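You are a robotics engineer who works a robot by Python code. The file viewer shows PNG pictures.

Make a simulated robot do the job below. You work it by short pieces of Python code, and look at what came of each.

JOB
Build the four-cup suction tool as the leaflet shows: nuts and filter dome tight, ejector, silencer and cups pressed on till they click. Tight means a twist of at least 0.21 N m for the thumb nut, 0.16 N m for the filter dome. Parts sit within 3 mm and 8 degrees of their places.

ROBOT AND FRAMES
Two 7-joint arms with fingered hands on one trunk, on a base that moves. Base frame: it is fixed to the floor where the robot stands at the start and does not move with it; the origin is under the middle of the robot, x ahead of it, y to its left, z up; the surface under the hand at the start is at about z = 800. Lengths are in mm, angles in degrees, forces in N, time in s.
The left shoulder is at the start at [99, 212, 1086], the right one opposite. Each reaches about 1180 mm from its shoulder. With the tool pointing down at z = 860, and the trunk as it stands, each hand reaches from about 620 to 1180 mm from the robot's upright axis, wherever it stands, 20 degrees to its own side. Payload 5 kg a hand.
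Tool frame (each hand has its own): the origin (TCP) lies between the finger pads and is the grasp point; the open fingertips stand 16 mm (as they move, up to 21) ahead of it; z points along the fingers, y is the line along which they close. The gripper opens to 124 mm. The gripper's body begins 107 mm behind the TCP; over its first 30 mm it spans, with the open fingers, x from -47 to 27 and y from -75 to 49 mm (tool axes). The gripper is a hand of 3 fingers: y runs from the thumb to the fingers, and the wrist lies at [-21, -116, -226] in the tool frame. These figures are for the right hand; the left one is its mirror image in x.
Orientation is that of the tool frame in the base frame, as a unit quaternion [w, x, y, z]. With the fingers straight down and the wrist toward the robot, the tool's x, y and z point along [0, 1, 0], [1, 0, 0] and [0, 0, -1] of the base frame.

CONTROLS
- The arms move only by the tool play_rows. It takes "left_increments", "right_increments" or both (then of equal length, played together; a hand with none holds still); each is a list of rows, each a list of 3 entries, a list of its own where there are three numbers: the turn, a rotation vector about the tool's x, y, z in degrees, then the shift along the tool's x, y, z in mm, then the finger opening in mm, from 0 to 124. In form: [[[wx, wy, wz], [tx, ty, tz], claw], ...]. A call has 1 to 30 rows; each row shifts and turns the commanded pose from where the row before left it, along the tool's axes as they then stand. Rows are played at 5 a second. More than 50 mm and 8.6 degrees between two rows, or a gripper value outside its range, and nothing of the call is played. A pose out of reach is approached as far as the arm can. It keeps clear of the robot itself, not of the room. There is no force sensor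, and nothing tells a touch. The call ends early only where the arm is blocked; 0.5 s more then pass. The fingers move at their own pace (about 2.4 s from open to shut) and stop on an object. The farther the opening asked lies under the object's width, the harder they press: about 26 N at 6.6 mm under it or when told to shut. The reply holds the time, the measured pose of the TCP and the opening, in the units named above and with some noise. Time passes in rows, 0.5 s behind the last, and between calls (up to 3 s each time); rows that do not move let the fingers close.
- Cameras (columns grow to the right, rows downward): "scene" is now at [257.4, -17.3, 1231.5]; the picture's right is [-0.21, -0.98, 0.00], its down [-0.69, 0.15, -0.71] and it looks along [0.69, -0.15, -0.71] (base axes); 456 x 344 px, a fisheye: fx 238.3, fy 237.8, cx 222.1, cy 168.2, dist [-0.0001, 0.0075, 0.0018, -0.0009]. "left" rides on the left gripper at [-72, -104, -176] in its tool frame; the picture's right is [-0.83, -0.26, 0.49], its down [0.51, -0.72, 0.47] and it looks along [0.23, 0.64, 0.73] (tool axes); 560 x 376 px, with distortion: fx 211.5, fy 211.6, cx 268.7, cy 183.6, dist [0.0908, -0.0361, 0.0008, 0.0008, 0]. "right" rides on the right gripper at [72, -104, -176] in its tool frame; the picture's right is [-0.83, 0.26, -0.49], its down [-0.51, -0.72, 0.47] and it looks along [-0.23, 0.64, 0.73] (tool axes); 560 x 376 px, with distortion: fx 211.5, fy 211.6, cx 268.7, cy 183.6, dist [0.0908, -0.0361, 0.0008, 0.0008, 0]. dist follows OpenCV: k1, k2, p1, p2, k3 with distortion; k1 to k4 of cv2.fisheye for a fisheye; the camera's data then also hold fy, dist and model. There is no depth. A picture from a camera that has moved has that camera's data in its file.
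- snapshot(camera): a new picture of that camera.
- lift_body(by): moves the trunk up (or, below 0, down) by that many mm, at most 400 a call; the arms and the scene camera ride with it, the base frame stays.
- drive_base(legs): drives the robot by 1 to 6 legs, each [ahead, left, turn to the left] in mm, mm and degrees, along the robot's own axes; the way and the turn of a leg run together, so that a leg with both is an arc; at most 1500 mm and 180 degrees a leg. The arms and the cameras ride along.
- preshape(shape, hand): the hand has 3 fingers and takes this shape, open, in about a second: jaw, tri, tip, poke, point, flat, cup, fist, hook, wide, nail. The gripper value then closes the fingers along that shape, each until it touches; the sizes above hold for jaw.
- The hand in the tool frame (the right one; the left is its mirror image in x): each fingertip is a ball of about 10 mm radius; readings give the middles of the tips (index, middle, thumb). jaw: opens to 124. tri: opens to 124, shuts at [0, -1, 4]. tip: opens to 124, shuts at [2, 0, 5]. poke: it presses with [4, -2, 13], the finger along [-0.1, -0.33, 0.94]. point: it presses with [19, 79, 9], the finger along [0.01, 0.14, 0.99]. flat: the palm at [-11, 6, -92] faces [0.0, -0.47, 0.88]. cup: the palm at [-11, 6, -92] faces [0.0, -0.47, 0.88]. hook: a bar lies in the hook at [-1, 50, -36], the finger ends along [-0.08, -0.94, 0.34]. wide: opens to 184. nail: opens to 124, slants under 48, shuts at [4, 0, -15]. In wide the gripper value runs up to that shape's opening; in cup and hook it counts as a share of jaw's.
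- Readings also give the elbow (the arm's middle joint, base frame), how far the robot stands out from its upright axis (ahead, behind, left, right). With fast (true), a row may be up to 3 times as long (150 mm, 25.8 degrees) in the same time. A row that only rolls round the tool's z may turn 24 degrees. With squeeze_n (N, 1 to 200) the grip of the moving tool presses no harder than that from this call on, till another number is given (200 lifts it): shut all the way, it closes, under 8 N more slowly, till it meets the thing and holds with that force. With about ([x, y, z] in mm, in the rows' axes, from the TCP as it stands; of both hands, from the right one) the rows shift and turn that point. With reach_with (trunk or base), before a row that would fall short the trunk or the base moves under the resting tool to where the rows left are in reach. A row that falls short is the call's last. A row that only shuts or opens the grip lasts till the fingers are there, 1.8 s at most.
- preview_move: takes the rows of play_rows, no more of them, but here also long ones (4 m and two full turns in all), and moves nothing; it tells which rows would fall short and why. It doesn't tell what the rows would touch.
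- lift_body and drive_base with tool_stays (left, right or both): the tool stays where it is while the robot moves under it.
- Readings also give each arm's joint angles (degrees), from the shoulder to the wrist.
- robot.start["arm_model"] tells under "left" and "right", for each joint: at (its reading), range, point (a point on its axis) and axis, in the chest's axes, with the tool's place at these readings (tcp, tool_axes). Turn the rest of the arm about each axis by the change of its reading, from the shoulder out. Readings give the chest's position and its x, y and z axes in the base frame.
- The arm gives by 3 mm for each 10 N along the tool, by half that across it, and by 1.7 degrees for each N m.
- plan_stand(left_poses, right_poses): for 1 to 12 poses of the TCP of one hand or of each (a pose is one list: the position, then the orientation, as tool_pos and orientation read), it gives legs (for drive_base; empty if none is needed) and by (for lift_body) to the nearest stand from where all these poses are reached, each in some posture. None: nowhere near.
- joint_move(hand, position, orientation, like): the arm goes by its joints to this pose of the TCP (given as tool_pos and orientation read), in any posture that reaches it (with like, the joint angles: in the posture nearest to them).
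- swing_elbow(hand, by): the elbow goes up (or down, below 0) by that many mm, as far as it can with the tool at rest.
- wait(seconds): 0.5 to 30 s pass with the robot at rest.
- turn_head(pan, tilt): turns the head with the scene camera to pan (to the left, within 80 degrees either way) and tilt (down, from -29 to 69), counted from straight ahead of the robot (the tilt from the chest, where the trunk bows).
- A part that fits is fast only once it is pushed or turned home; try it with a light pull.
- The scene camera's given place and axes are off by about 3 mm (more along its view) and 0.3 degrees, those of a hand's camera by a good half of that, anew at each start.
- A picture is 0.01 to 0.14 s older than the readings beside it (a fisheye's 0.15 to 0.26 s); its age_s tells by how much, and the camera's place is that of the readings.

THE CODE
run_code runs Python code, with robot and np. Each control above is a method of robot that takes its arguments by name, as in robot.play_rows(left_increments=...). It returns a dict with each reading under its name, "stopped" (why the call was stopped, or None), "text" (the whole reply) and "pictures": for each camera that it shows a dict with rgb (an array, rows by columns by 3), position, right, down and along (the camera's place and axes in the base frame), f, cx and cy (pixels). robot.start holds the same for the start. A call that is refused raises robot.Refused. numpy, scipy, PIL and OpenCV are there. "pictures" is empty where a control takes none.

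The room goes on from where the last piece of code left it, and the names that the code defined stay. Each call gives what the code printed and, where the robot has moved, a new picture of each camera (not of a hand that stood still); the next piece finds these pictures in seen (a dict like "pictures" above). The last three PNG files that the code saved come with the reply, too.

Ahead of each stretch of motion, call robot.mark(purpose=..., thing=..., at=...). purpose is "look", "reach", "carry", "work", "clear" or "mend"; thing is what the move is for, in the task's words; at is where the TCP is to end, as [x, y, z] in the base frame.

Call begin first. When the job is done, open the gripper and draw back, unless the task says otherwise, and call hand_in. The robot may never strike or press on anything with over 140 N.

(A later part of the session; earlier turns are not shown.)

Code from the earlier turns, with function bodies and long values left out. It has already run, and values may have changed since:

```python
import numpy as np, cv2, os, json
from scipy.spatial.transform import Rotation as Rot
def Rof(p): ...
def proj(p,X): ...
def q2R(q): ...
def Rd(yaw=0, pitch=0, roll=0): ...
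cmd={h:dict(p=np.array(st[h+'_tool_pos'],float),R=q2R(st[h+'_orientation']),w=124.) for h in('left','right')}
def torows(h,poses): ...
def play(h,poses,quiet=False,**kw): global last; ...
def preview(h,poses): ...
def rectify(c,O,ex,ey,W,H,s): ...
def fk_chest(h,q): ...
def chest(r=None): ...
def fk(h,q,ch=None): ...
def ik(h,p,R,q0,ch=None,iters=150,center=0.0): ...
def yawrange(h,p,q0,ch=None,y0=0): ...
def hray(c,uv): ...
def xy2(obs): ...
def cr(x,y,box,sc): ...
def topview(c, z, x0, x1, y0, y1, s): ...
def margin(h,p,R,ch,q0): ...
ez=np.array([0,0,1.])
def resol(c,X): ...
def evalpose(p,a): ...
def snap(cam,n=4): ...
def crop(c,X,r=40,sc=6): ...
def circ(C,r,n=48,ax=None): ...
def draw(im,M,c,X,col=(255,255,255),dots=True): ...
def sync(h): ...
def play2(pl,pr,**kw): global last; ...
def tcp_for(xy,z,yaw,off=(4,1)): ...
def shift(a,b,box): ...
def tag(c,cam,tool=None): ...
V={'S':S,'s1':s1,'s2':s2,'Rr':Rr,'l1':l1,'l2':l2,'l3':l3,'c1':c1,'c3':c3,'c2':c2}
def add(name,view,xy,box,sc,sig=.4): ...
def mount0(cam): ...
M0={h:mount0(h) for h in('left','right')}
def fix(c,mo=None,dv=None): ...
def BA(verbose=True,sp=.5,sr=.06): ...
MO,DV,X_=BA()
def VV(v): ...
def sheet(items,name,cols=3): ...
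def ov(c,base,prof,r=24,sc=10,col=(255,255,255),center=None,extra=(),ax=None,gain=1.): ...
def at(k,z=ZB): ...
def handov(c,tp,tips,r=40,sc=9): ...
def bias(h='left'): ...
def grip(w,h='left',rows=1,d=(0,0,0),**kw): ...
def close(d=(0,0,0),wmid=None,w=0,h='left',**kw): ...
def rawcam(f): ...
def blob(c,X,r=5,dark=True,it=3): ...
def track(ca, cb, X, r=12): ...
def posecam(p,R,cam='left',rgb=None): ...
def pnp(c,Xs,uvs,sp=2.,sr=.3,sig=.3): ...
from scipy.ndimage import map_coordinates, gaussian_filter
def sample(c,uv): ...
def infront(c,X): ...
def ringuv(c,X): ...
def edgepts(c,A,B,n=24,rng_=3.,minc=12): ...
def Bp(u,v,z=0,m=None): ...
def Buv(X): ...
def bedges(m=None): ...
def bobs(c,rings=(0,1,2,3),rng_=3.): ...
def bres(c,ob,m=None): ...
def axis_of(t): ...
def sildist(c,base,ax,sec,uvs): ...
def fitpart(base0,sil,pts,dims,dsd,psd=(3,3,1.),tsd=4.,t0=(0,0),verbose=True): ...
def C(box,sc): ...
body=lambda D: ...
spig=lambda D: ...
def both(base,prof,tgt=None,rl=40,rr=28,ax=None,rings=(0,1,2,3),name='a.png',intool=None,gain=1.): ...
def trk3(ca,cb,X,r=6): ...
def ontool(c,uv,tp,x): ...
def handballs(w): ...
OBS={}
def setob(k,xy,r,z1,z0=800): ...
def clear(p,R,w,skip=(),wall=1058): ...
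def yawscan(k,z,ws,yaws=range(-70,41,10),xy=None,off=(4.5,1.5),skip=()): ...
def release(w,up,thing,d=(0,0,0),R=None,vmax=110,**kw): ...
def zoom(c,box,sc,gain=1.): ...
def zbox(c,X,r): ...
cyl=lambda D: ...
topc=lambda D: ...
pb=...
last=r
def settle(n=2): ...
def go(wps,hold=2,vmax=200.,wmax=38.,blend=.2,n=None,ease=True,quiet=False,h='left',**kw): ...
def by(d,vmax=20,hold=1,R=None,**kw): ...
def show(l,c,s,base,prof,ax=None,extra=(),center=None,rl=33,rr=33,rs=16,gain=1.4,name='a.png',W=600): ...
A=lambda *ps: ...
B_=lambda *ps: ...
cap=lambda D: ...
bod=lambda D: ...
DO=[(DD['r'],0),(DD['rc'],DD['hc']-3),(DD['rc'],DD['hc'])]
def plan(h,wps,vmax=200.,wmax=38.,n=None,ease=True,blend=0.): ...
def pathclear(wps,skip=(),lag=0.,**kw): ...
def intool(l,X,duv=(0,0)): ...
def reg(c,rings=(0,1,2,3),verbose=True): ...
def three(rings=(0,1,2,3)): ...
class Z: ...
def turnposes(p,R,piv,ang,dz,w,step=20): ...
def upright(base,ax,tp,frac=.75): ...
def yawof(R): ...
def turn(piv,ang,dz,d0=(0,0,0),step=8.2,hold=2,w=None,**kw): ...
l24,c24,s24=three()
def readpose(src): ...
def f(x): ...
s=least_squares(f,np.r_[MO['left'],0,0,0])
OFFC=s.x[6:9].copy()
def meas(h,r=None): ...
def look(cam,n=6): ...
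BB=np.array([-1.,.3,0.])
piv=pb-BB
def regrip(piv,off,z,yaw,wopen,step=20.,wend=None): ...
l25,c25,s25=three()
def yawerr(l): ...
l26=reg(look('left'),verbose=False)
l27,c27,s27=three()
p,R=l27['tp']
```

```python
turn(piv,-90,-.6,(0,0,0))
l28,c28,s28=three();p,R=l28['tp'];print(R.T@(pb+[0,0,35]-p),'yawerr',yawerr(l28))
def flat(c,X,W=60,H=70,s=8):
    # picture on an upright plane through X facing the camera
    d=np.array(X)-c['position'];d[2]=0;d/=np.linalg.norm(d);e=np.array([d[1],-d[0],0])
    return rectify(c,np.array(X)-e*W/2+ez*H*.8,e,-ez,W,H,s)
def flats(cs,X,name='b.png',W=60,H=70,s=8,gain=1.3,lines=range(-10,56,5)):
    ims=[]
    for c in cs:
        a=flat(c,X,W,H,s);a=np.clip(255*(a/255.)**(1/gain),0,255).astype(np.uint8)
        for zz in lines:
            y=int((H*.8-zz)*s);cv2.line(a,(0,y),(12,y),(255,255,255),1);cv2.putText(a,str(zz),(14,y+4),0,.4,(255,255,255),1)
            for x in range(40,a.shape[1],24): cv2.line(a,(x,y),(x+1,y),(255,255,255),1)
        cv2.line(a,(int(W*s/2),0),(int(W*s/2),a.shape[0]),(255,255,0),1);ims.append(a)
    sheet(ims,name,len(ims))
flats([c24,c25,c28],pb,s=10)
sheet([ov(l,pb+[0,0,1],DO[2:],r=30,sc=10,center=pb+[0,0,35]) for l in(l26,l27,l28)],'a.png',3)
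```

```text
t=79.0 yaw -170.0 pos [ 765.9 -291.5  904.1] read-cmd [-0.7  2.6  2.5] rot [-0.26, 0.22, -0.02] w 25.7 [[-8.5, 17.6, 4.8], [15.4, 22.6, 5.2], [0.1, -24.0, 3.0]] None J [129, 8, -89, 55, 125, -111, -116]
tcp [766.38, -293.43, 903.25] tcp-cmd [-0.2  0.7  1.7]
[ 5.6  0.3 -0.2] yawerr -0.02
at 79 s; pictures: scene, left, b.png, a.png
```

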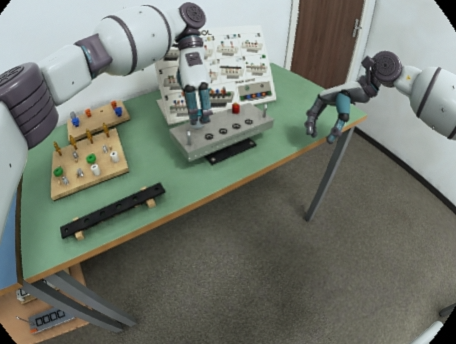

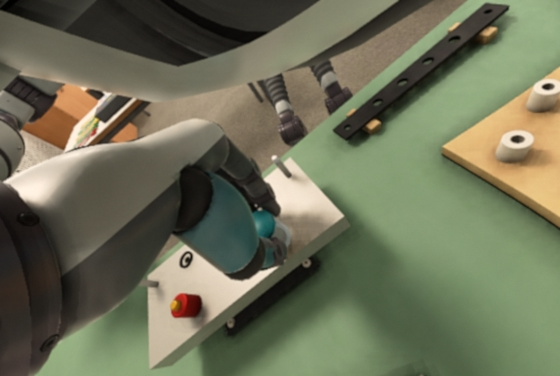

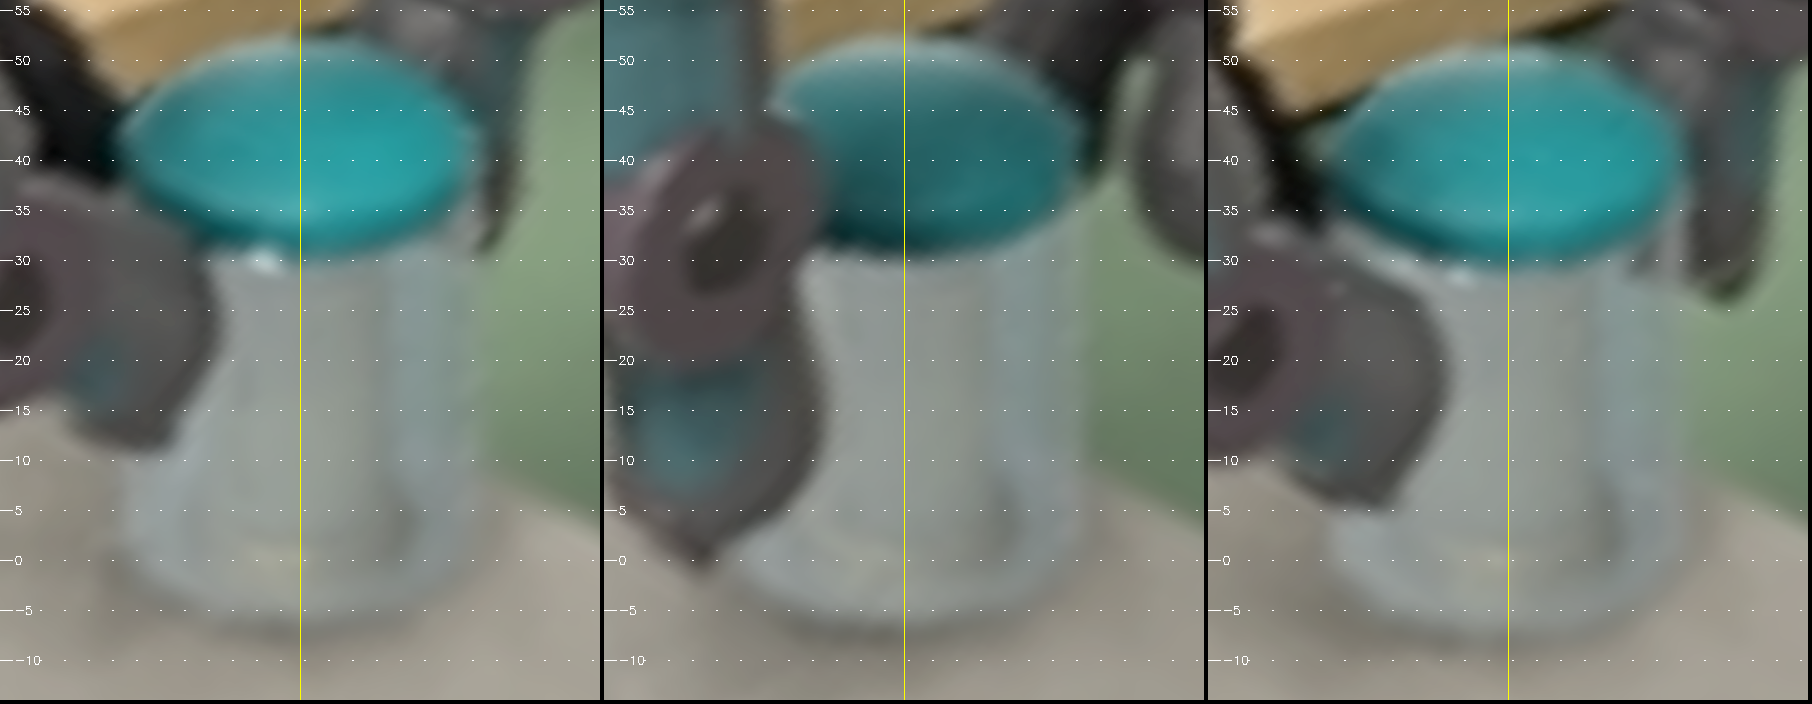

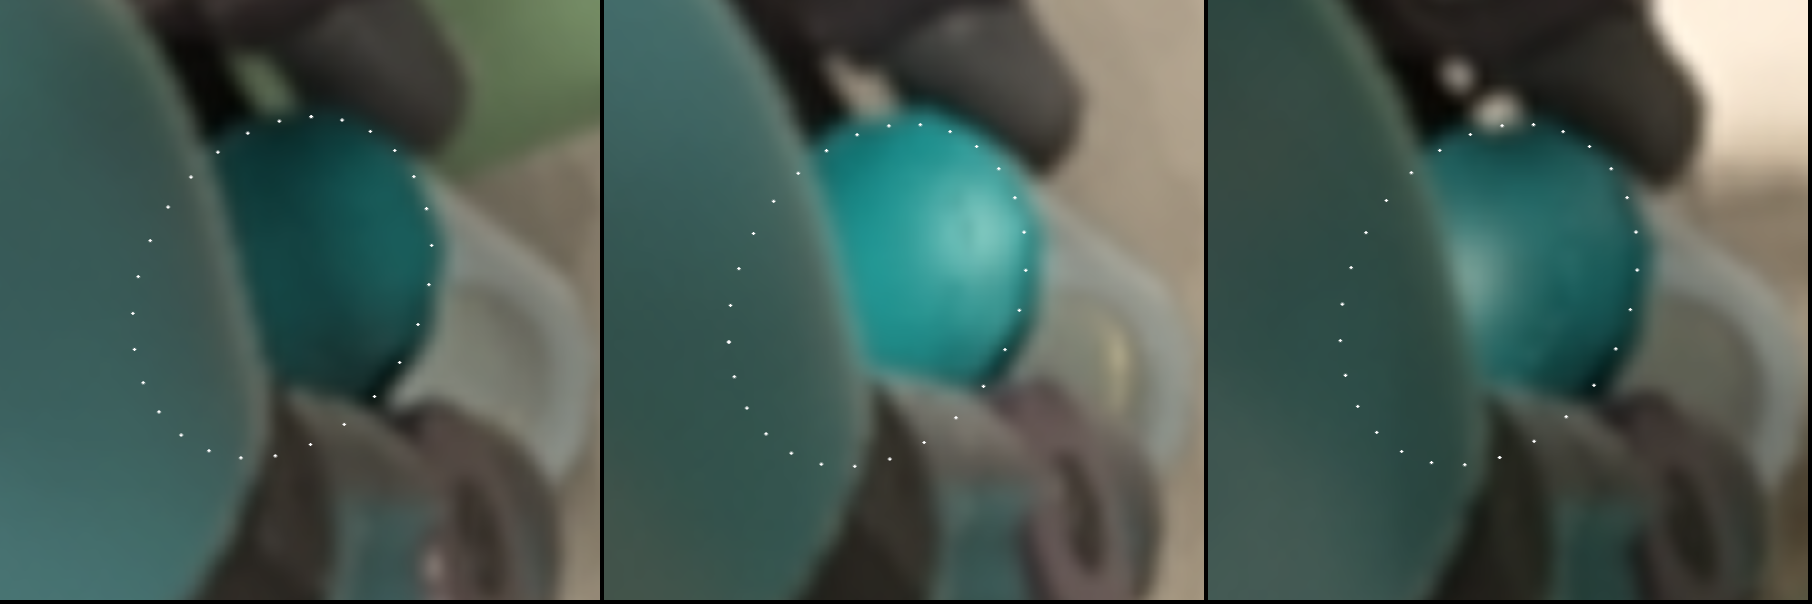

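```python
piv=pb-np.array([-.7,.8,0])
regrip(piv,(5.5,-.5),902,30,56,wend=50)
c29=reg(look('right',12),verbose=False)
close(squeeze_n=15)
l29=reg(look('left'),verbose=False);print('gripped',l29['tp'][0],l29['tp'][0]-cmd['left']['p'],yawerr(l29))
turn(piv,-200,-1.2,(0,0,0))
l30,c30,s30=three();p,R=l30['tp'];print(R.T@(pb+[0,0,35]-p),'yawerr',yawerr(l30))
flats([c24,c28,c30],pb,s=10)
```

```text
t=84.0 back, yaw 29.8 read-cmd [-0.9  0.7 -0.6] None J [145, 16, -106, 98, 71, -89, 111]
t=85.5 closed pos [ 770.2 -303.2  901.6] bias [-0.7  1.1 -0.4] w 30.4 tips [[-7.4, 20.3, 5.4], [15.7, 23.4, 5.3], [0.5, -30.9, 3.4]] None
gripped [ 771.2 -302.1  903. ] [0.3 2.2 1. ] -0.18
t=91.6 yaw -170.0 pos [ 765.  -292.1  901.2] read-cmd [-1.3  2.4  0.4] rot [-0.44, 0.37, -0.1] w 25.9 [[-9.6, 18.5, 5.2], [15.5, 22.0, 4.8], [0.4, -25.6, 2.6]] None J [129, 8, -90, 56, 126, -111, -116]
tcp [765.85, -293.64, 901.91] tcp-cmd [-0.5  0.8  1.1]
[ 5.5 -0.3 -1.6] yawerr -0.25
at 92 s; pictures: scene, b.png
```

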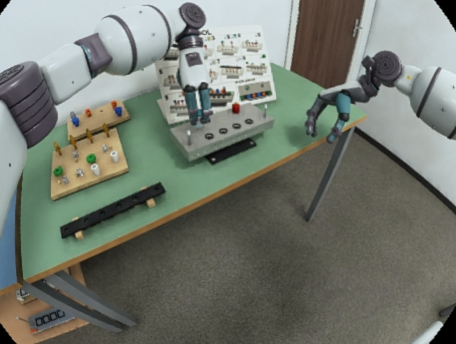

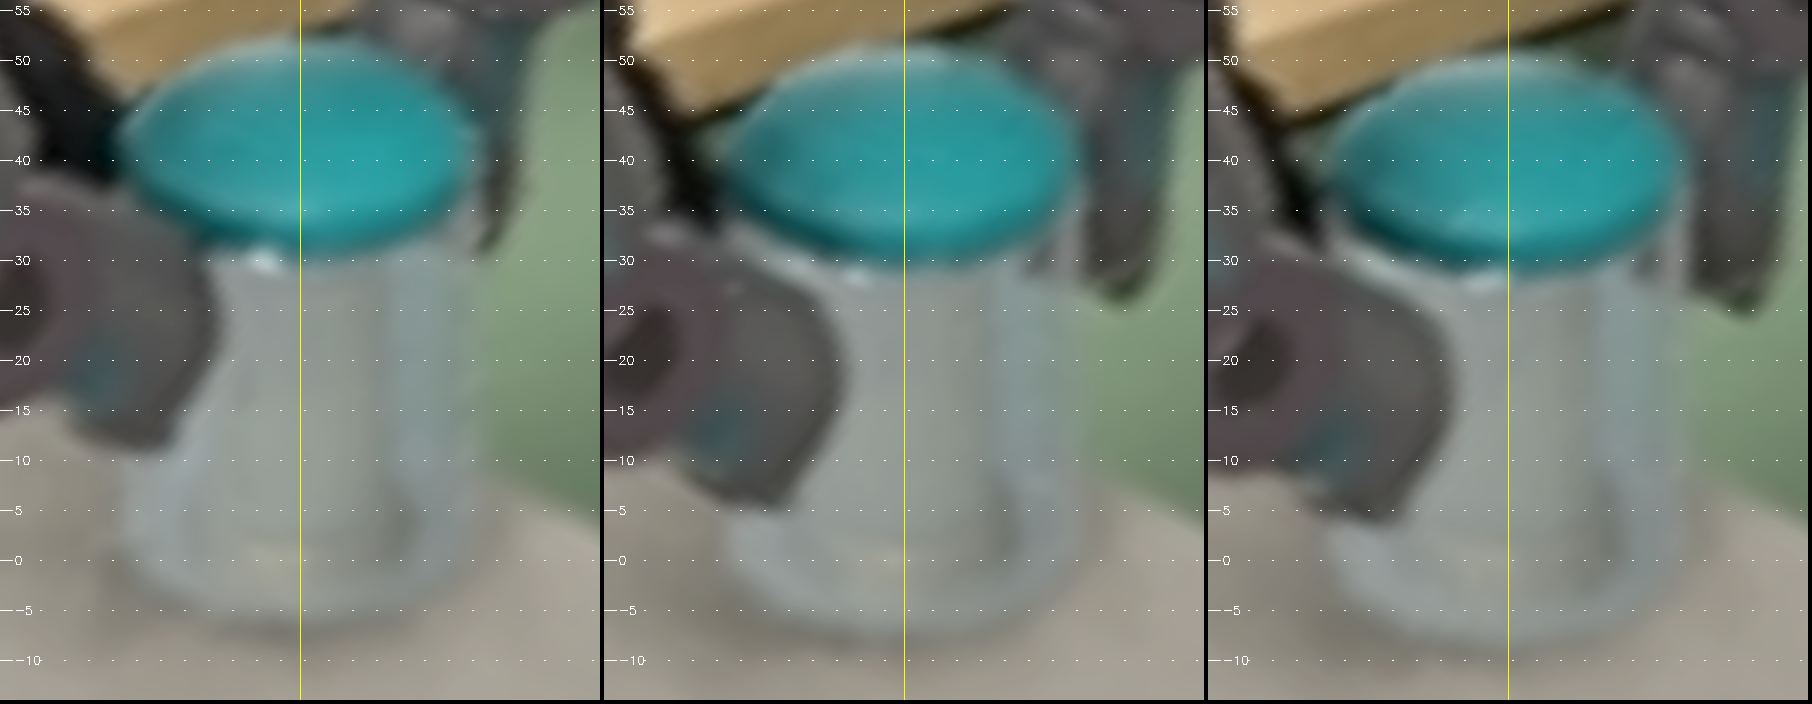

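```python
def tealedge(c,X):
    a=flat(c,X,60,70,10).astype(float);t=(a[...,1]+a[...,2])/2-a[...,0];out=[]
    for x in(250,300,350):
        col=t[:,x-15:x+15].mean(1);y0=int((56-38)*10);hi=col[y0:y0+50].max();lo=np.median(col[320:400])
        g=a[:,x-15:x+15,0].mean(1);seg=g[220:320];k=np.argmax(np.gradient(gaussian_filter(seg,3)));out.append(56-(220+k+.5)/10)
    return np.round(out,1).tolist(),round(float(np.mean(out)),2)
for nm,c in(('c24',c24),('c25',c25),('c28',c28),('c29',c29),('c30',c30)): print(nm,tealedge(c,pb))
```

```text
c24 ([30.8, 29.8, 30.2], 30.22)
c25 ([30.6, 30.0, 30.4], 30.32)
c28 ([29.4, 29.0, 29.2], 29.15)
c29 ([29.4, 29.2, 29.6], 29.38)
c30 ([28.6, 29.0, 28.4], 28.65)
at 92 s; pictures: none, as the robot has not moved
```

```python
regrip(piv,(5.5,-.5),901.5,30,56,wend=50)
c31=reg(look('right',12),verbose=False);print(tealedge(c31,pb))
close(squeeze_n=16)
l31=reg(look('left'),verbose=False);print('gripped',l31['tp'][0],l31['tp'][0]-cmd['left']['p'],yawerr(l31))
def step_turn(ang,dz):
    turn(piv,ang,dz,hold=0)
    l=reg(look('left',8),verbose=False);c=reg(look('right',12),verbose=False);print('   tcp-cmd',l['tp'][0]-cmd['left']['p'],'yawerr',yawerr(l),tealedge(c,pb));return l,c
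l32,c32=step_turn(-45,-.2)
def capview(l,s=16):
    # the cap seen from above in the tool's own axes
    p,R=l['tp'];X=pb+[0,0,39];return rectify(l,X-24*R[:,0]*-1+24*R[:,1],-R[:,0],-R[:,1],48,48,s)
sheet([np.clip(255*(capview(l,12)/255.)**.6,0,255).astype(np.uint8) for l in(l31,l32)],'a.png',2)
```

```text
t=96.6 back, yaw 29.9 read-cmd [ 1.   2.5 -0.1] None J [146, 15, -108, 98, 72, -88, 112]
([28.6, 28.2, 28.8], 28.55)
t=98.3 closed pos [ 772.4 -301.8  901.5] bias [1.5 2.5 0. ] w 26.5 tips [[-7.8, 18.7, 4.8], [16.1, 20.2, 5.0], [0.3, -29.4, 4.8]] None
gripped [ 770.8 -301.2  902.2] [-0.2  3.1  0.7] -0.17
t=100.1 yaw -15.0 pos [ 766.2 -303.8  903.8] read-cmd [-0.6  1.4  2.5] rot [0.0, 0.0, 0.21] w 22.3 [[-7.7, 18.3, 5.1], [16.0, 19.2, 4.5], [-0.5, -26.4, 2.8]] None J [144, 26, -106, 104, 68, -62, 72]
   tcp-cmd [0.5 2.  1. ] yawerr 0.0 ([28.0, 28.0, 28.2], 28.05)
at 100 s; pictures: scene, left, a.png
```

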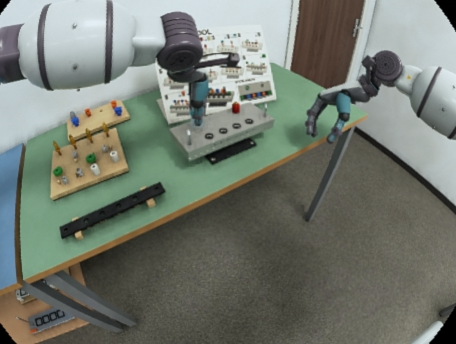

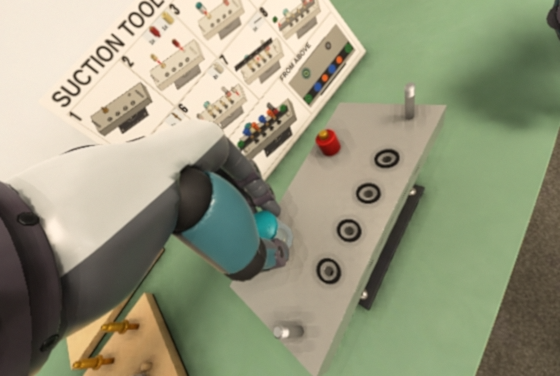

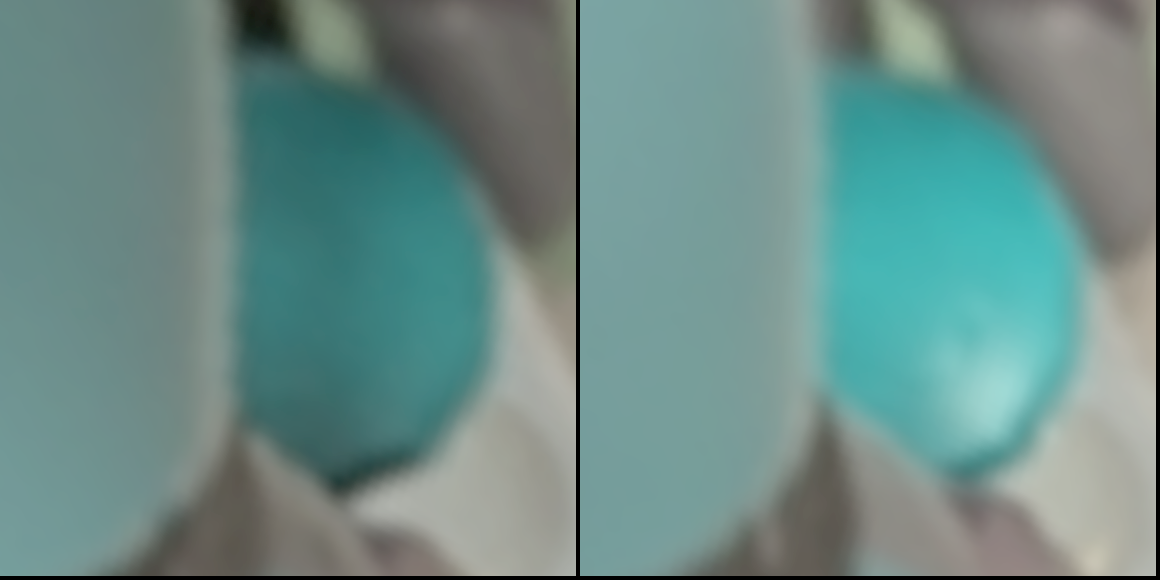

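```python
def rimr(c,X,ths,e1,e2,fn,r0=13,r1=22):
    rs=np.arange(r0,r1,.05);out=[]
    for th in ths:
        d=np.cos(np.radians(th))*e1+np.sin(np.radians(th))*e2
        v=fn(sample(c,proj(c,np.array(X)+rs[:,None]*d)));g=-np.gradient(gaussian_filter(v,10));k=g.argmax();lo,hi=max(0,k-20),k+21;w=np.maximum(g[lo:hi]-g[k]*.4,0);out.append((rs[lo:hi]*w).sum()/w.sum())
    return np.array(out)
def facet(ths,r,N):
    t=np.radians(ths);A=np.c_[np.ones_like(t),np.cos(t),np.sin(t),np.cos(N*t),np.sin(N*t)]
    s=np.linalg.lstsq(A,r,rcond=None)[0];return round(float(np.hypot(s[3],s[4])),2),round(float(np.degrees(np.arctan2(s[4],s[3]))/N%(360/N)),1),round(float(np.std(A@s-r)),2)
tealness=lambda v:-v[...,0]
ths=np.arange(0,360,2.);r_=rimr(VV('l3'),[956.9,14.8,856],ths,np.array([1.,0,0]),np.array([0,1.,0]),tealness)
print([(N,facet(ths,r_,N)) for N in(8,10,12,14,16,18,20,24)])
def domephase(l,N=12,zc=38.5):
    p,R=l['tp'];ths=np.arange(-58,32,1.5);r=rimr(l,pb+[0,0,zc],ths,-R[:,0],R[:,1],tealness);return facet(ths,r,N)
for nm,l in(('26',l26),('27',l27),('28',l28),('29',l29),('30',l30),('31',l31),('32',l32)): print(nm,domephase(l))
```

```text
[(8, (0.05, 15.7, 0.2)), (10, (0.04, 26.2, 0.2)), (12, (0.13, 6.9, 0.18)), (14, (0.03, 5.1, 0.2)), (16, (0.0, 14.7, 0.2)), (18, (0.01, 11.3, 0.2)), (20, (0.02, 0.7, 0.2)), (24, (0.02, 6.3, 0.2))]
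26 (0.15, 28.1, 0.72)
27 (0.72, 23.3, 0.65)
28 (0.73, 20.9, 0.69)
29 (0.28, 29.1, 0.5)
30 (0.66, 25.3, 0.73)
31 (0.12, 7.1, 0.1)
32 (0.05, 7.3, 0.2)
at 100 s; pictures: none, as the robot has not moved
```

```python
def tealness(v): return ((v[...,1]+v[...,2])/2-v[...,0])/(v.sum(-1)+30)
l33,c33=step_turn(-75,-.3)
l34,c34=step_turn(-80,-.3)
for nm,l in(('26',l26),('27',l27),('28',l28),('29',l29),('30',l30),('31',l31),('32',l32),('33',l33),('34',l34)): print(nm,domephase(l))
sheet([np.clip(255*(capview(l,9)/255.)**.6,0,255).astype(np.uint8) for l in(l31,l32,l33,l34)],'a.png',4)
flats([c28,c30,c34],pb,s=10)
```

```text
t=102.6 yaw -90.0 pos [ 761.6 -299.8  902.5] read-cmd [-0.7  0.5  1.5] rot [-0.46, 0.23, -0.11] w 21.4 [[-8.5, 19.2, 4.4], [15.5, 20.7, 4.7], [0.0, -24.2, 3.9]] None J [131, 28, -91, 86, 116, -61, -38]
   tcp-cmd [0.5 0.6 1.2] yawerr -0.06 ([27.6, 27.0, 25.6], 26.78)
t=105.4 yaw -170.0 pos [ 765.1 -294.1  900.2] read-cmd [-1.2  0.4 -0.5] rot [-0.26, 0.22, -0.18] w 23.6 [[-8.8, 18.4, 5.0], [16.5, 21.0, 5.1], [-0.8, -23.9, 3.1]] None J [129, 8, -89, 56, 124, -111, -116]
   tcp-cmd [-0.4 -0.   0.9] yawerr -0.16 ([27.6, 27.2, 27.8], 27.55)
26 (0.23, 22.9, 0.34)
27 (0.36, 22.9, 0.23)
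28 (0.39, 20.9, 0.28)
29 (0.29, 27.8, 0.25)
30 (0.29, 27.1, 0.24)
31 (0.09, 9.8, 0.12)
32 (0.23, 15.2, 0.19)
33 (0.33, 13.2, 0.18)
34 (0.15, 16.1, 0.23)
at 105 s; pictures: scene, left, a.png, b.png
```

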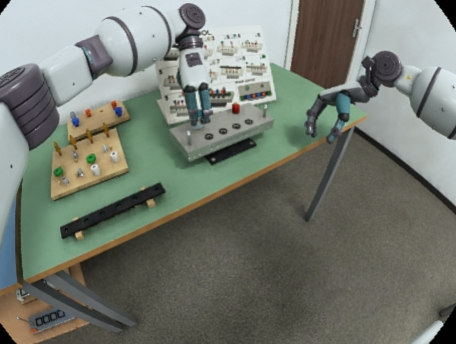

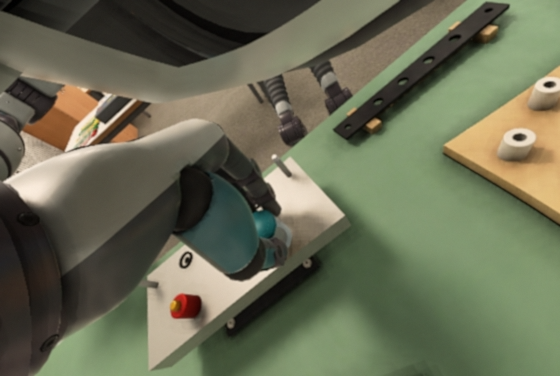

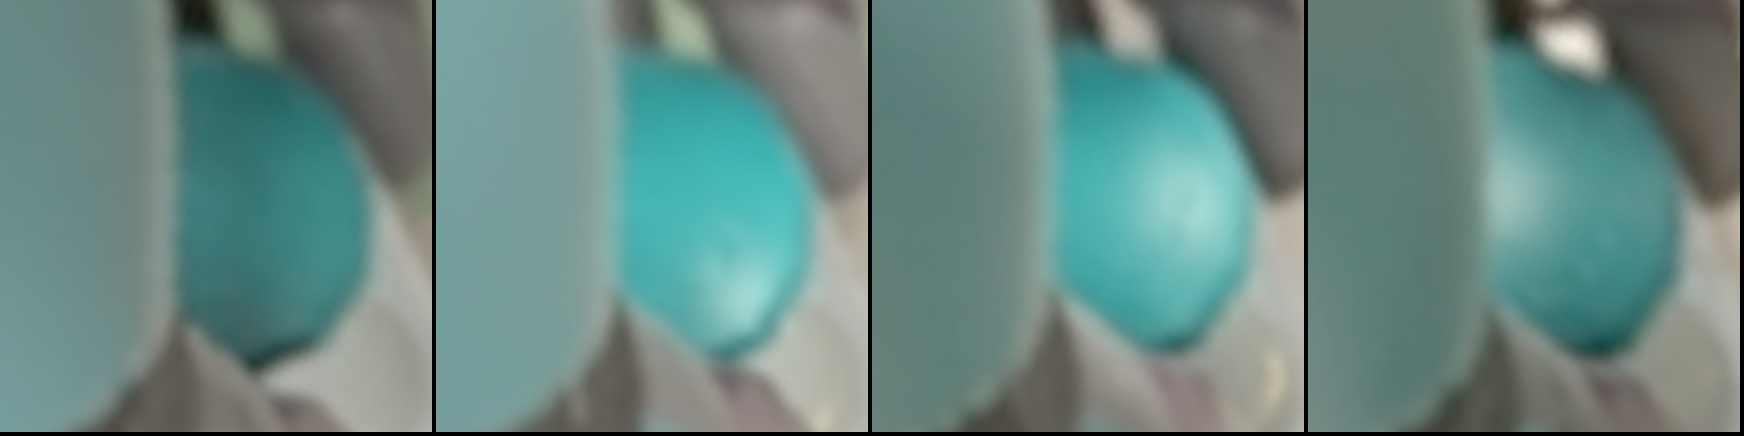

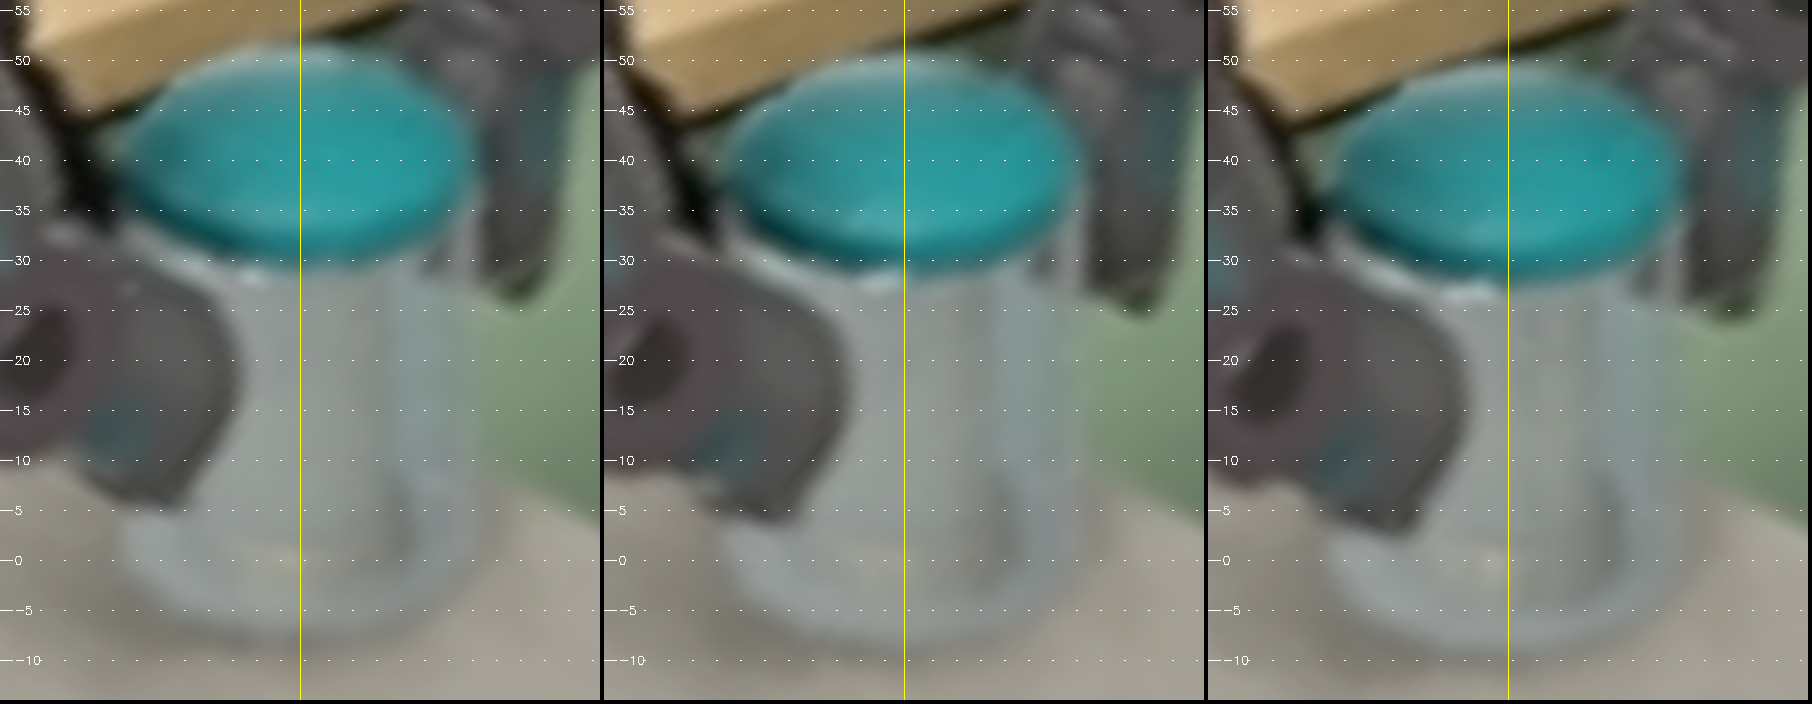

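```python
regrip(piv,(5.5,-.5),900.8,30,56,wend=50)
close(squeeze_n=16)
l35=reg(look('left',8),verbose=False);print('gripped',l35['tp'][0]-cmd['left']['p'],yawerr(l35),domephase(l35))
l36,c36=step_turn(-105,-.4);print(domephase(l36))
sheet([np.clip(255*(capview(l,12)/255.)**.6,0,255).astype(np.uint8) for l in(l35,l36)],'a.png',2)
```

```text
t=110.3 back, yaw 29.8 read-cmd [2.5 3.6 1.4] None J [143, 16, -105, 98, 70, -90, 111]
t=111.8 closed pos [ 773.3 -300.8  901.8] bias [2.4 3.5 1. ] w 27.3 tips [[-8.5, 17.1, 4.7], [14.7, 20.4, 5.2], [-1.0, -28.7, 2.7]] None
gripped [0.8 3.2 2. ] -0.14 (0.28, 21.3, 0.28)
t=115.1 yaw -75.0 pos [ 763.  -301.8  902.7] read-cmd [ 0.4 -0.1  2.3] rot [-0.34, -0.04, -0.18] w 23.4 [[-8.5, 17.1, 4.7], [15.9, 21.5, 5.0], [-1.5, -25.3, 2.9]] None J [132, 30, -93, 92, 105, -54, -18]
   tcp-cmd [ 0.6 -0.   2.3] yawerr -0.24 ([32.6, 29.4, 26.8], 29.62)
(0.29, 20.1, 0.21)
at 115 s; pictures: scene, left, a.png
```

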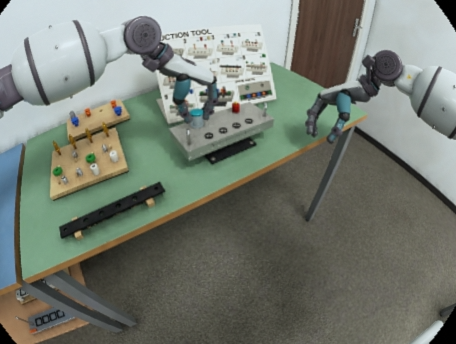

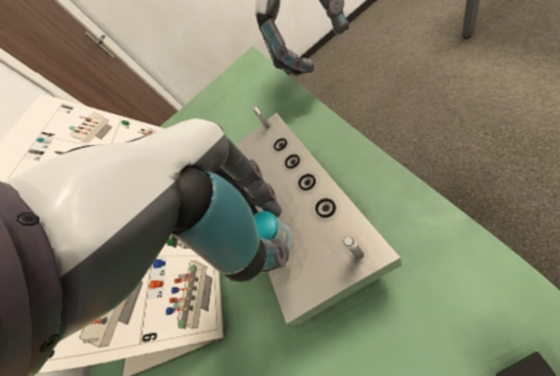

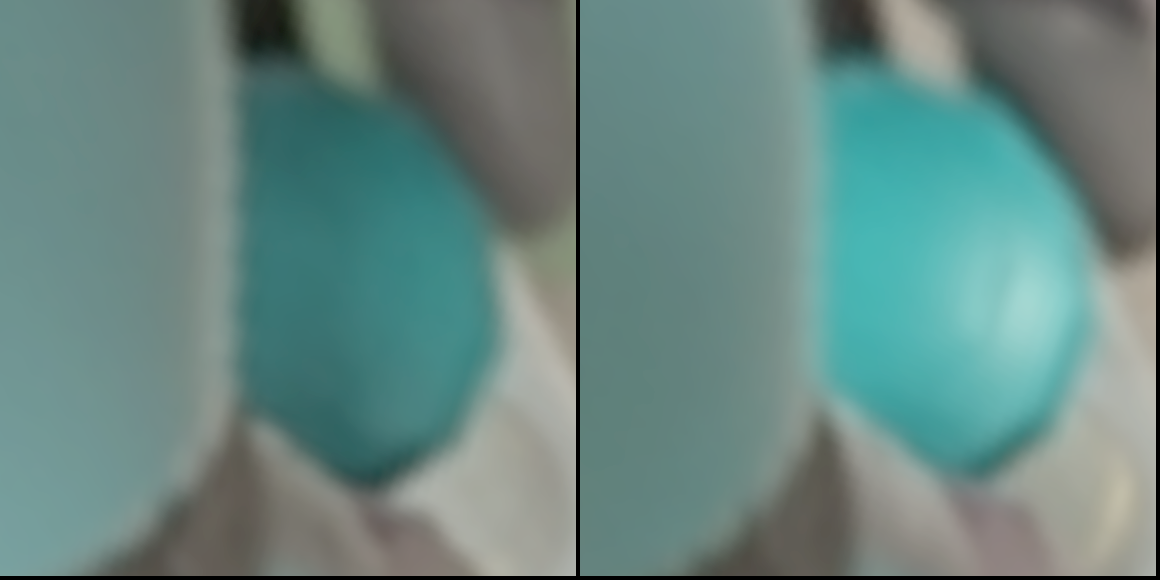

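```python
l37,c37=step_turn(-45,-.15);print(domephase(l37))
l38,c38=step_turn(-48,-.1);print(domephase(l38))
sheet([np.clip(255*(capview(l,10)/255.)**.6,0,255).astype(np.uint8) for l in(l36,l37,l38)],'a.png',3)
flats([c30,c34,c38],pb,s=10)
```

```text
t=117.0 yaw -120.0 pos [ 760.3 -297.9  902.4] read-cmd [-2.5 -0.4  2.2] rot [-0.33, 0.09, -0.38] w 23.7 [[-8.5, 17.1, 4.7], [15.9, 21.5, 5.0], [0.0, -25.9, 3.2]] None J [126, 21, -84, 74, 123, -82, -70]
   tcp-cmd [-0.8 -0.8  1.2] yawerr -0.46 ([32.4, 32.2, 24.6], 29.75)
(0.37, 19.7, 0.33)
t=118.8 yaw -168.0 pos [ 765.1 -294.1  902.3] read-cmd [-1.   0.4  2.2] rot [-0.28, 0.38, -0.14] w 24.3 [[-8.4, 16.8, 5.2], [15.5, 22.0, 4.8], [1.4, -26.0, 2.6]] None J [129, 8, -89, 56, 125, -110, -114]
   tcp-cmd [-1.   0.6  2. ] yawerr -0.23 ([26.8, 26.6, 26.8], 26.75)
(0.33, 16.9, 0.18)
at 119 s; pictures: scene, left, a.png, b.png
```

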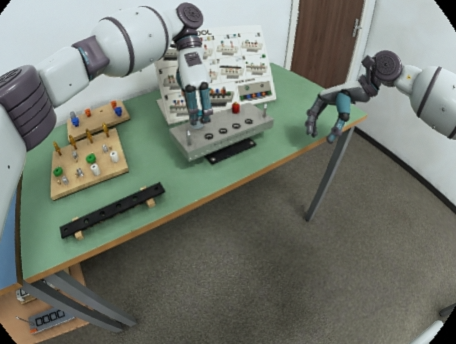

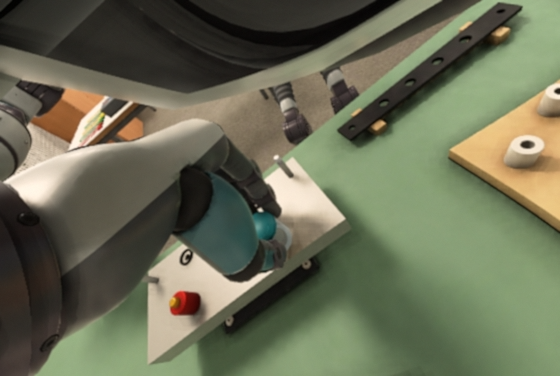

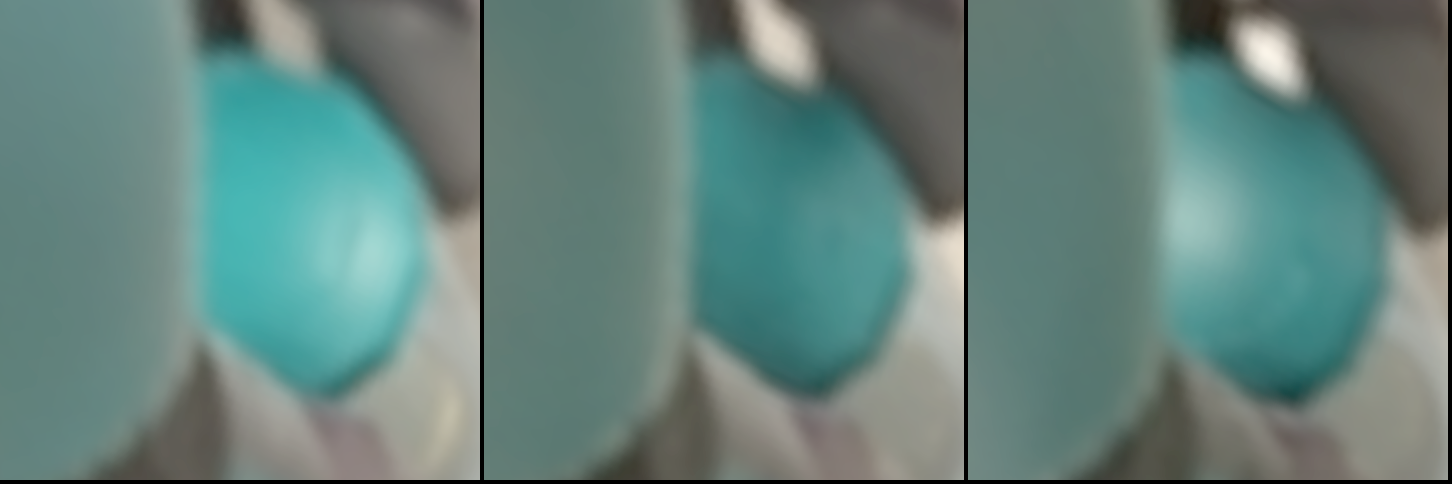

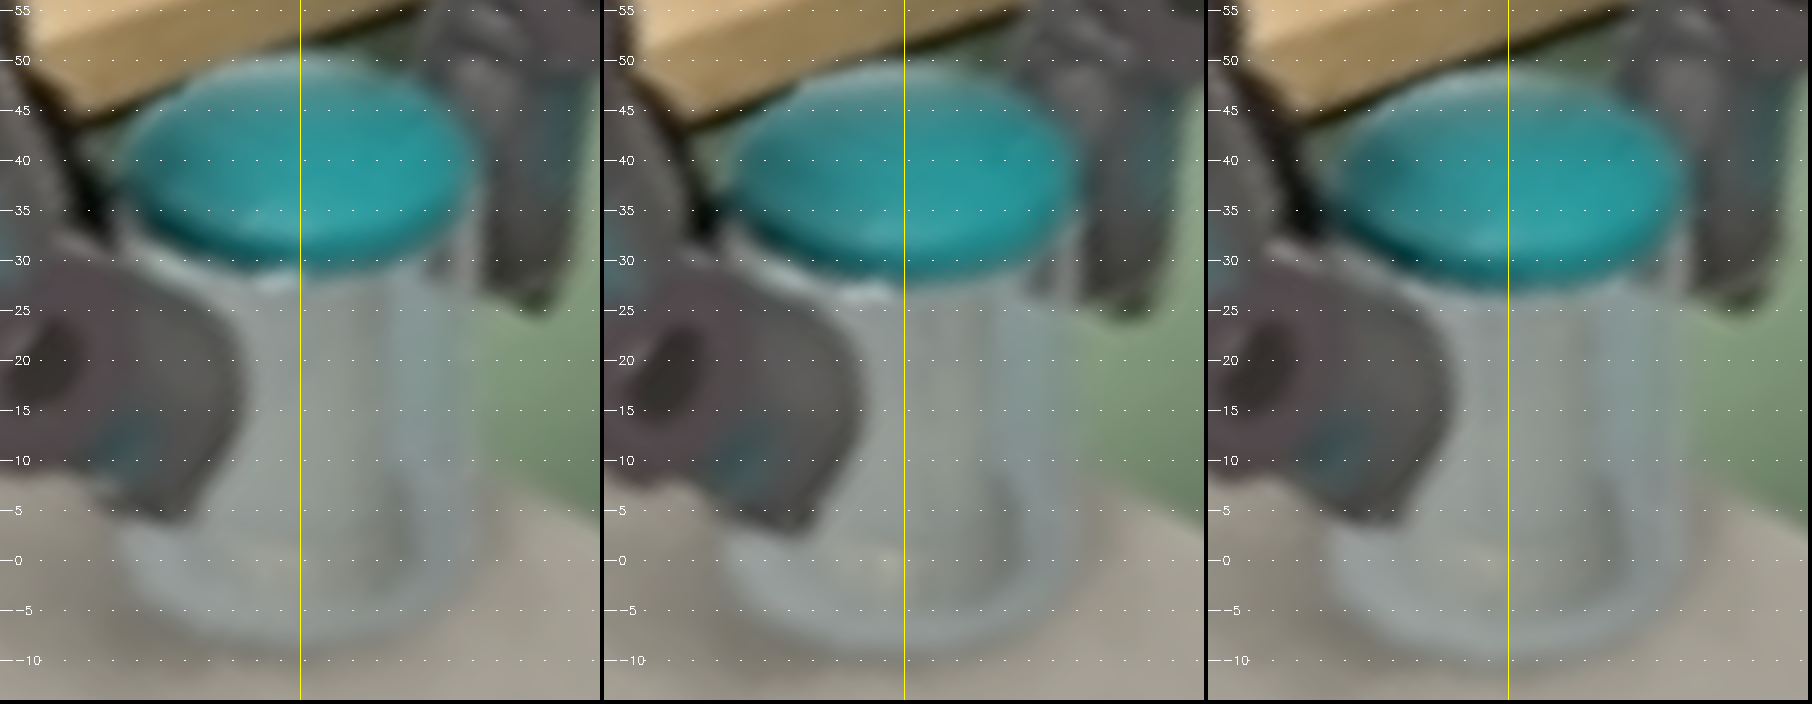

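```python
regrip(piv,(5.5,-.5),900.0,20,56,wend=50)
close(squeeze_n=16)
l39=reg(look('left',8),verbose=False);print('gripped',l39['tp'][0]-cmd['left']['p'],yawerr(l39),domephase(l39))
l40,c40=step_turn(-45,-.1);print(domephase(l40))
sheet([np.clip(255*(capview(l,12)/255.)**.6,0,255).astype(np.uint8) for l in(l39,l40)],'a.png',2)
```

```text
t=123.7 back, yaw 19.7 read-cmd [1.2 1.7 3.3] None J [143, 18, -105, 100, 68, -85, 103]
t=125.4 closed pos [ 771.6 -303.1  903.3] bias [1.5 1.7 3.3] w 24.6 tips [[-8.4, 17.3, 5.4], [16.0, 19.0, 4.9], [0.1, -29.3, 4.1]] None
gripped [1.1 2.6 3.4] -0.32 (0.08, 18.1, 0.26)
t=127.2 yaw -25.0 pos [ 766.2 -304.2  901.8] read-cmd [0.3 0.8 1.9] rot [0.09, -0.35, -0.16] w 21.2 [[-8.9, 17.4, 5.8], [16.0, 19.0, 4.9], [-1.1, -27.8, 3.8]] None J [142, 28, -104, 104, 70, -58, 59]
   tcp-cmd [1.5 0.9 3.3] yawerr -0.23 ([26.6, 26.2, 26.6], 26.48)
(0.23, 15.6, 0.23)
at 127 s; pictures: scene, left, a.png
```

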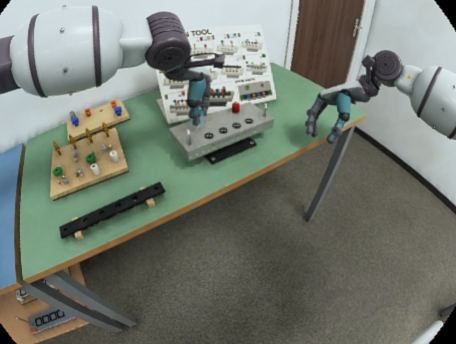

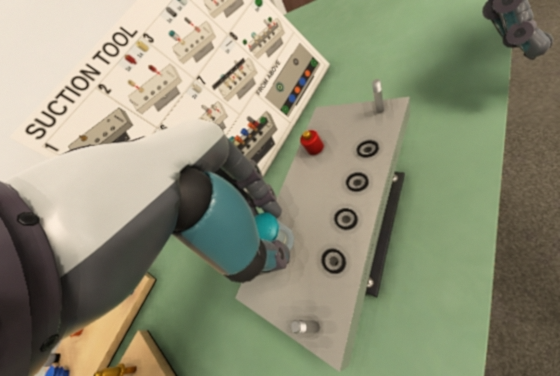

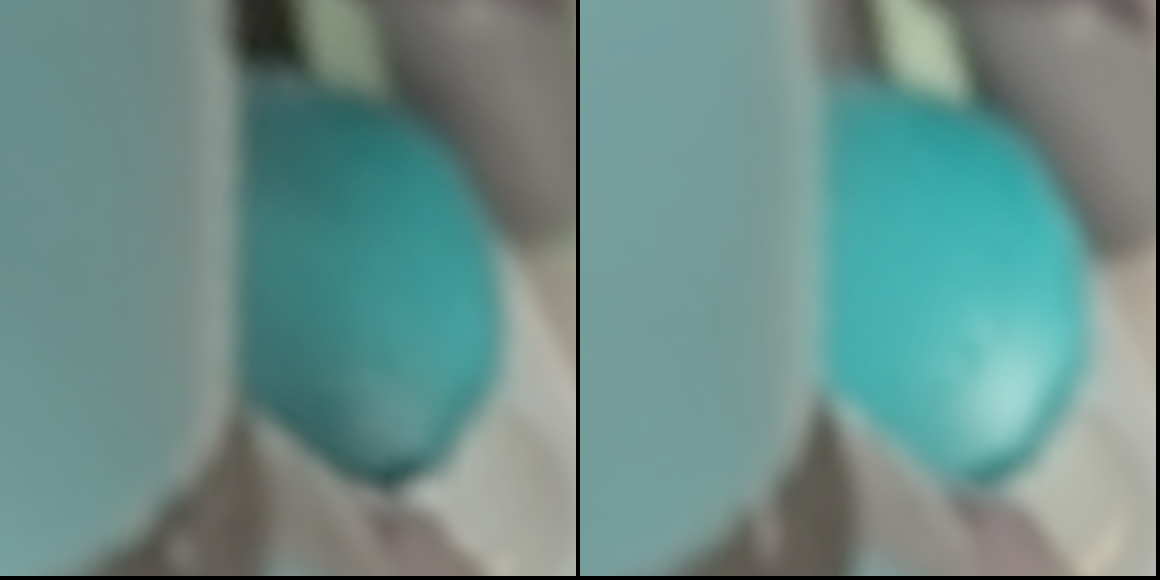

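```python
l41,c41=step_turn(-45,-.1);print(domephase(l41))
l42,c42=step_turn(-45,-.1);print(domephase(l42))
sheet([np.clip(255*(capview(l,10)/255.)**.6,0,255).astype(np.uint8) for l in(l40,l41,l42)],'a.png',3)
```

```text
t=128.9 yaw -70.0 pos [ 765.6 -302.8  903.1] read-cmd [ 2.8 -0.7  3.3] rot [-0.41, -0.31, 0.15] w 22.2 [[-8.1, 17.4, 6.4], [16.0, 18.2, 4.9], [-4.0, -27.2, 2.7]] None J [134, 31, -95, 94, 102, -51, -10]
   tcp-cmd [ 2.4 -0.3  3.7] yawerr 0.15 ([26.4, 32.4, 31.0], 29.95)
(0.33, 21.6, 0.31)
t=130.6 yaw -115.0 pos [ 762.5 -300.6  902.3] read-cmd [-0.1 -2.7  2.6] rot [-0.34, 0.07, 1.21] w 19.6 [[-8.1, 17.4, 6.4], [17.0, 16.4, 6.0], [-12.2, -21.1, 2.6]] None J [126, 23, -85, 76, 122, -77, -63]
   tcp-cmd [ 0.4 -2.4  3.1] yawerr 1.1 ([26.6, 26.2, 24.6], 25.78)
(0.34, 1.3, 0.77)
at 131 s; pictures: scene, left, a.png
```

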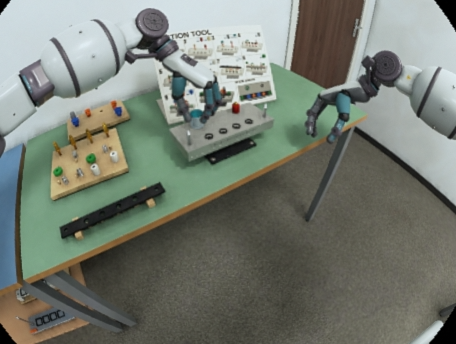

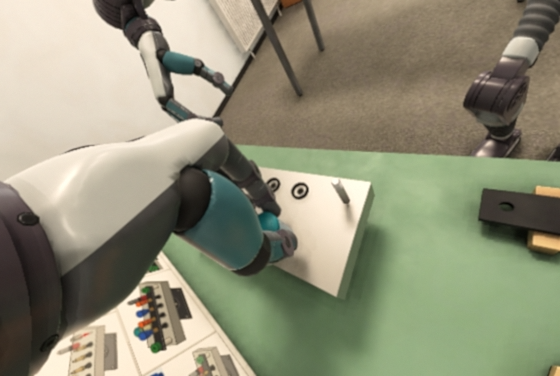

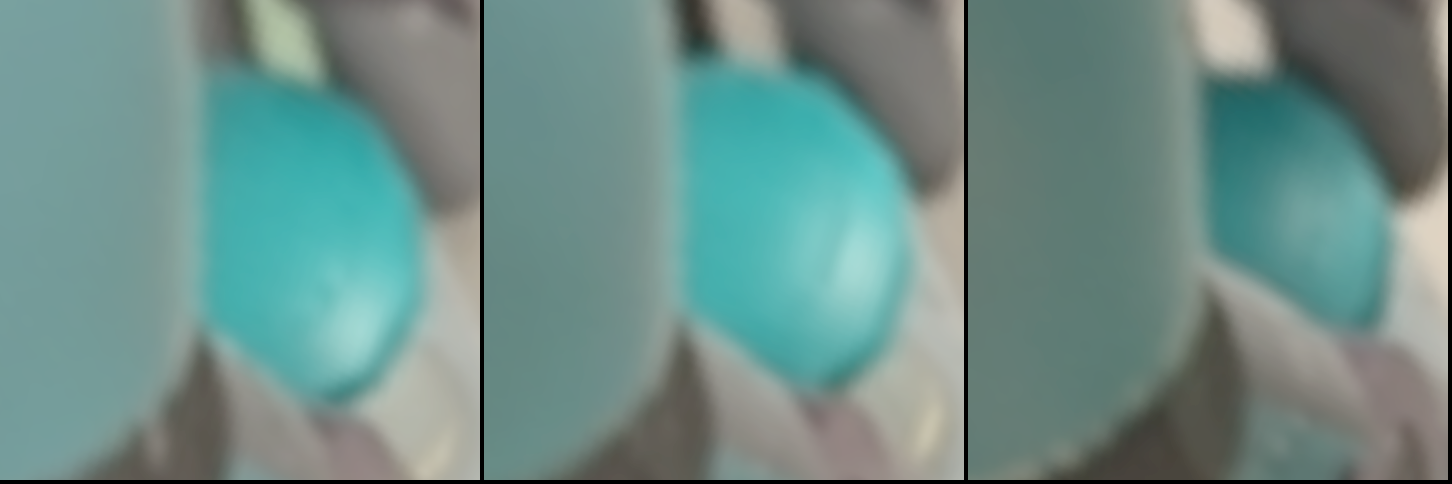

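```python
release(54,50,'filter dome',R=Rd(-92))
r=robot.preshape(shape='tip',hand='left');last=r;cmd['left']['w']=124.
print(r['time'],r['left_shape'],r['left_width'],r['left_fingertips'],bias())
l43,c43,s43=three()
flats([c38,c43],pb,s=10);print(tealedge(c43,pb))
for k in('filtB','post','dome'): OBS.pop(k,None)
setob('domeB',pb,17.5,909)
```

```text
released t 133.7 [ 764.4 -295.3  953.1] 54.8 None
134.6 tip 118.8 [[0.8, 67.2, 3.9], [13.8, -4.2, -54.8], [-0.3, -73.0, 1.6]] [2.  2.6 3.2]
tcp [764.75, -295.41, 953.12] tcp-cmd [2.2 2.5 3.4]
([26.4, 26.2, 26.6], 26.35)
at 135 s; pictures: scene, left, b.png
```

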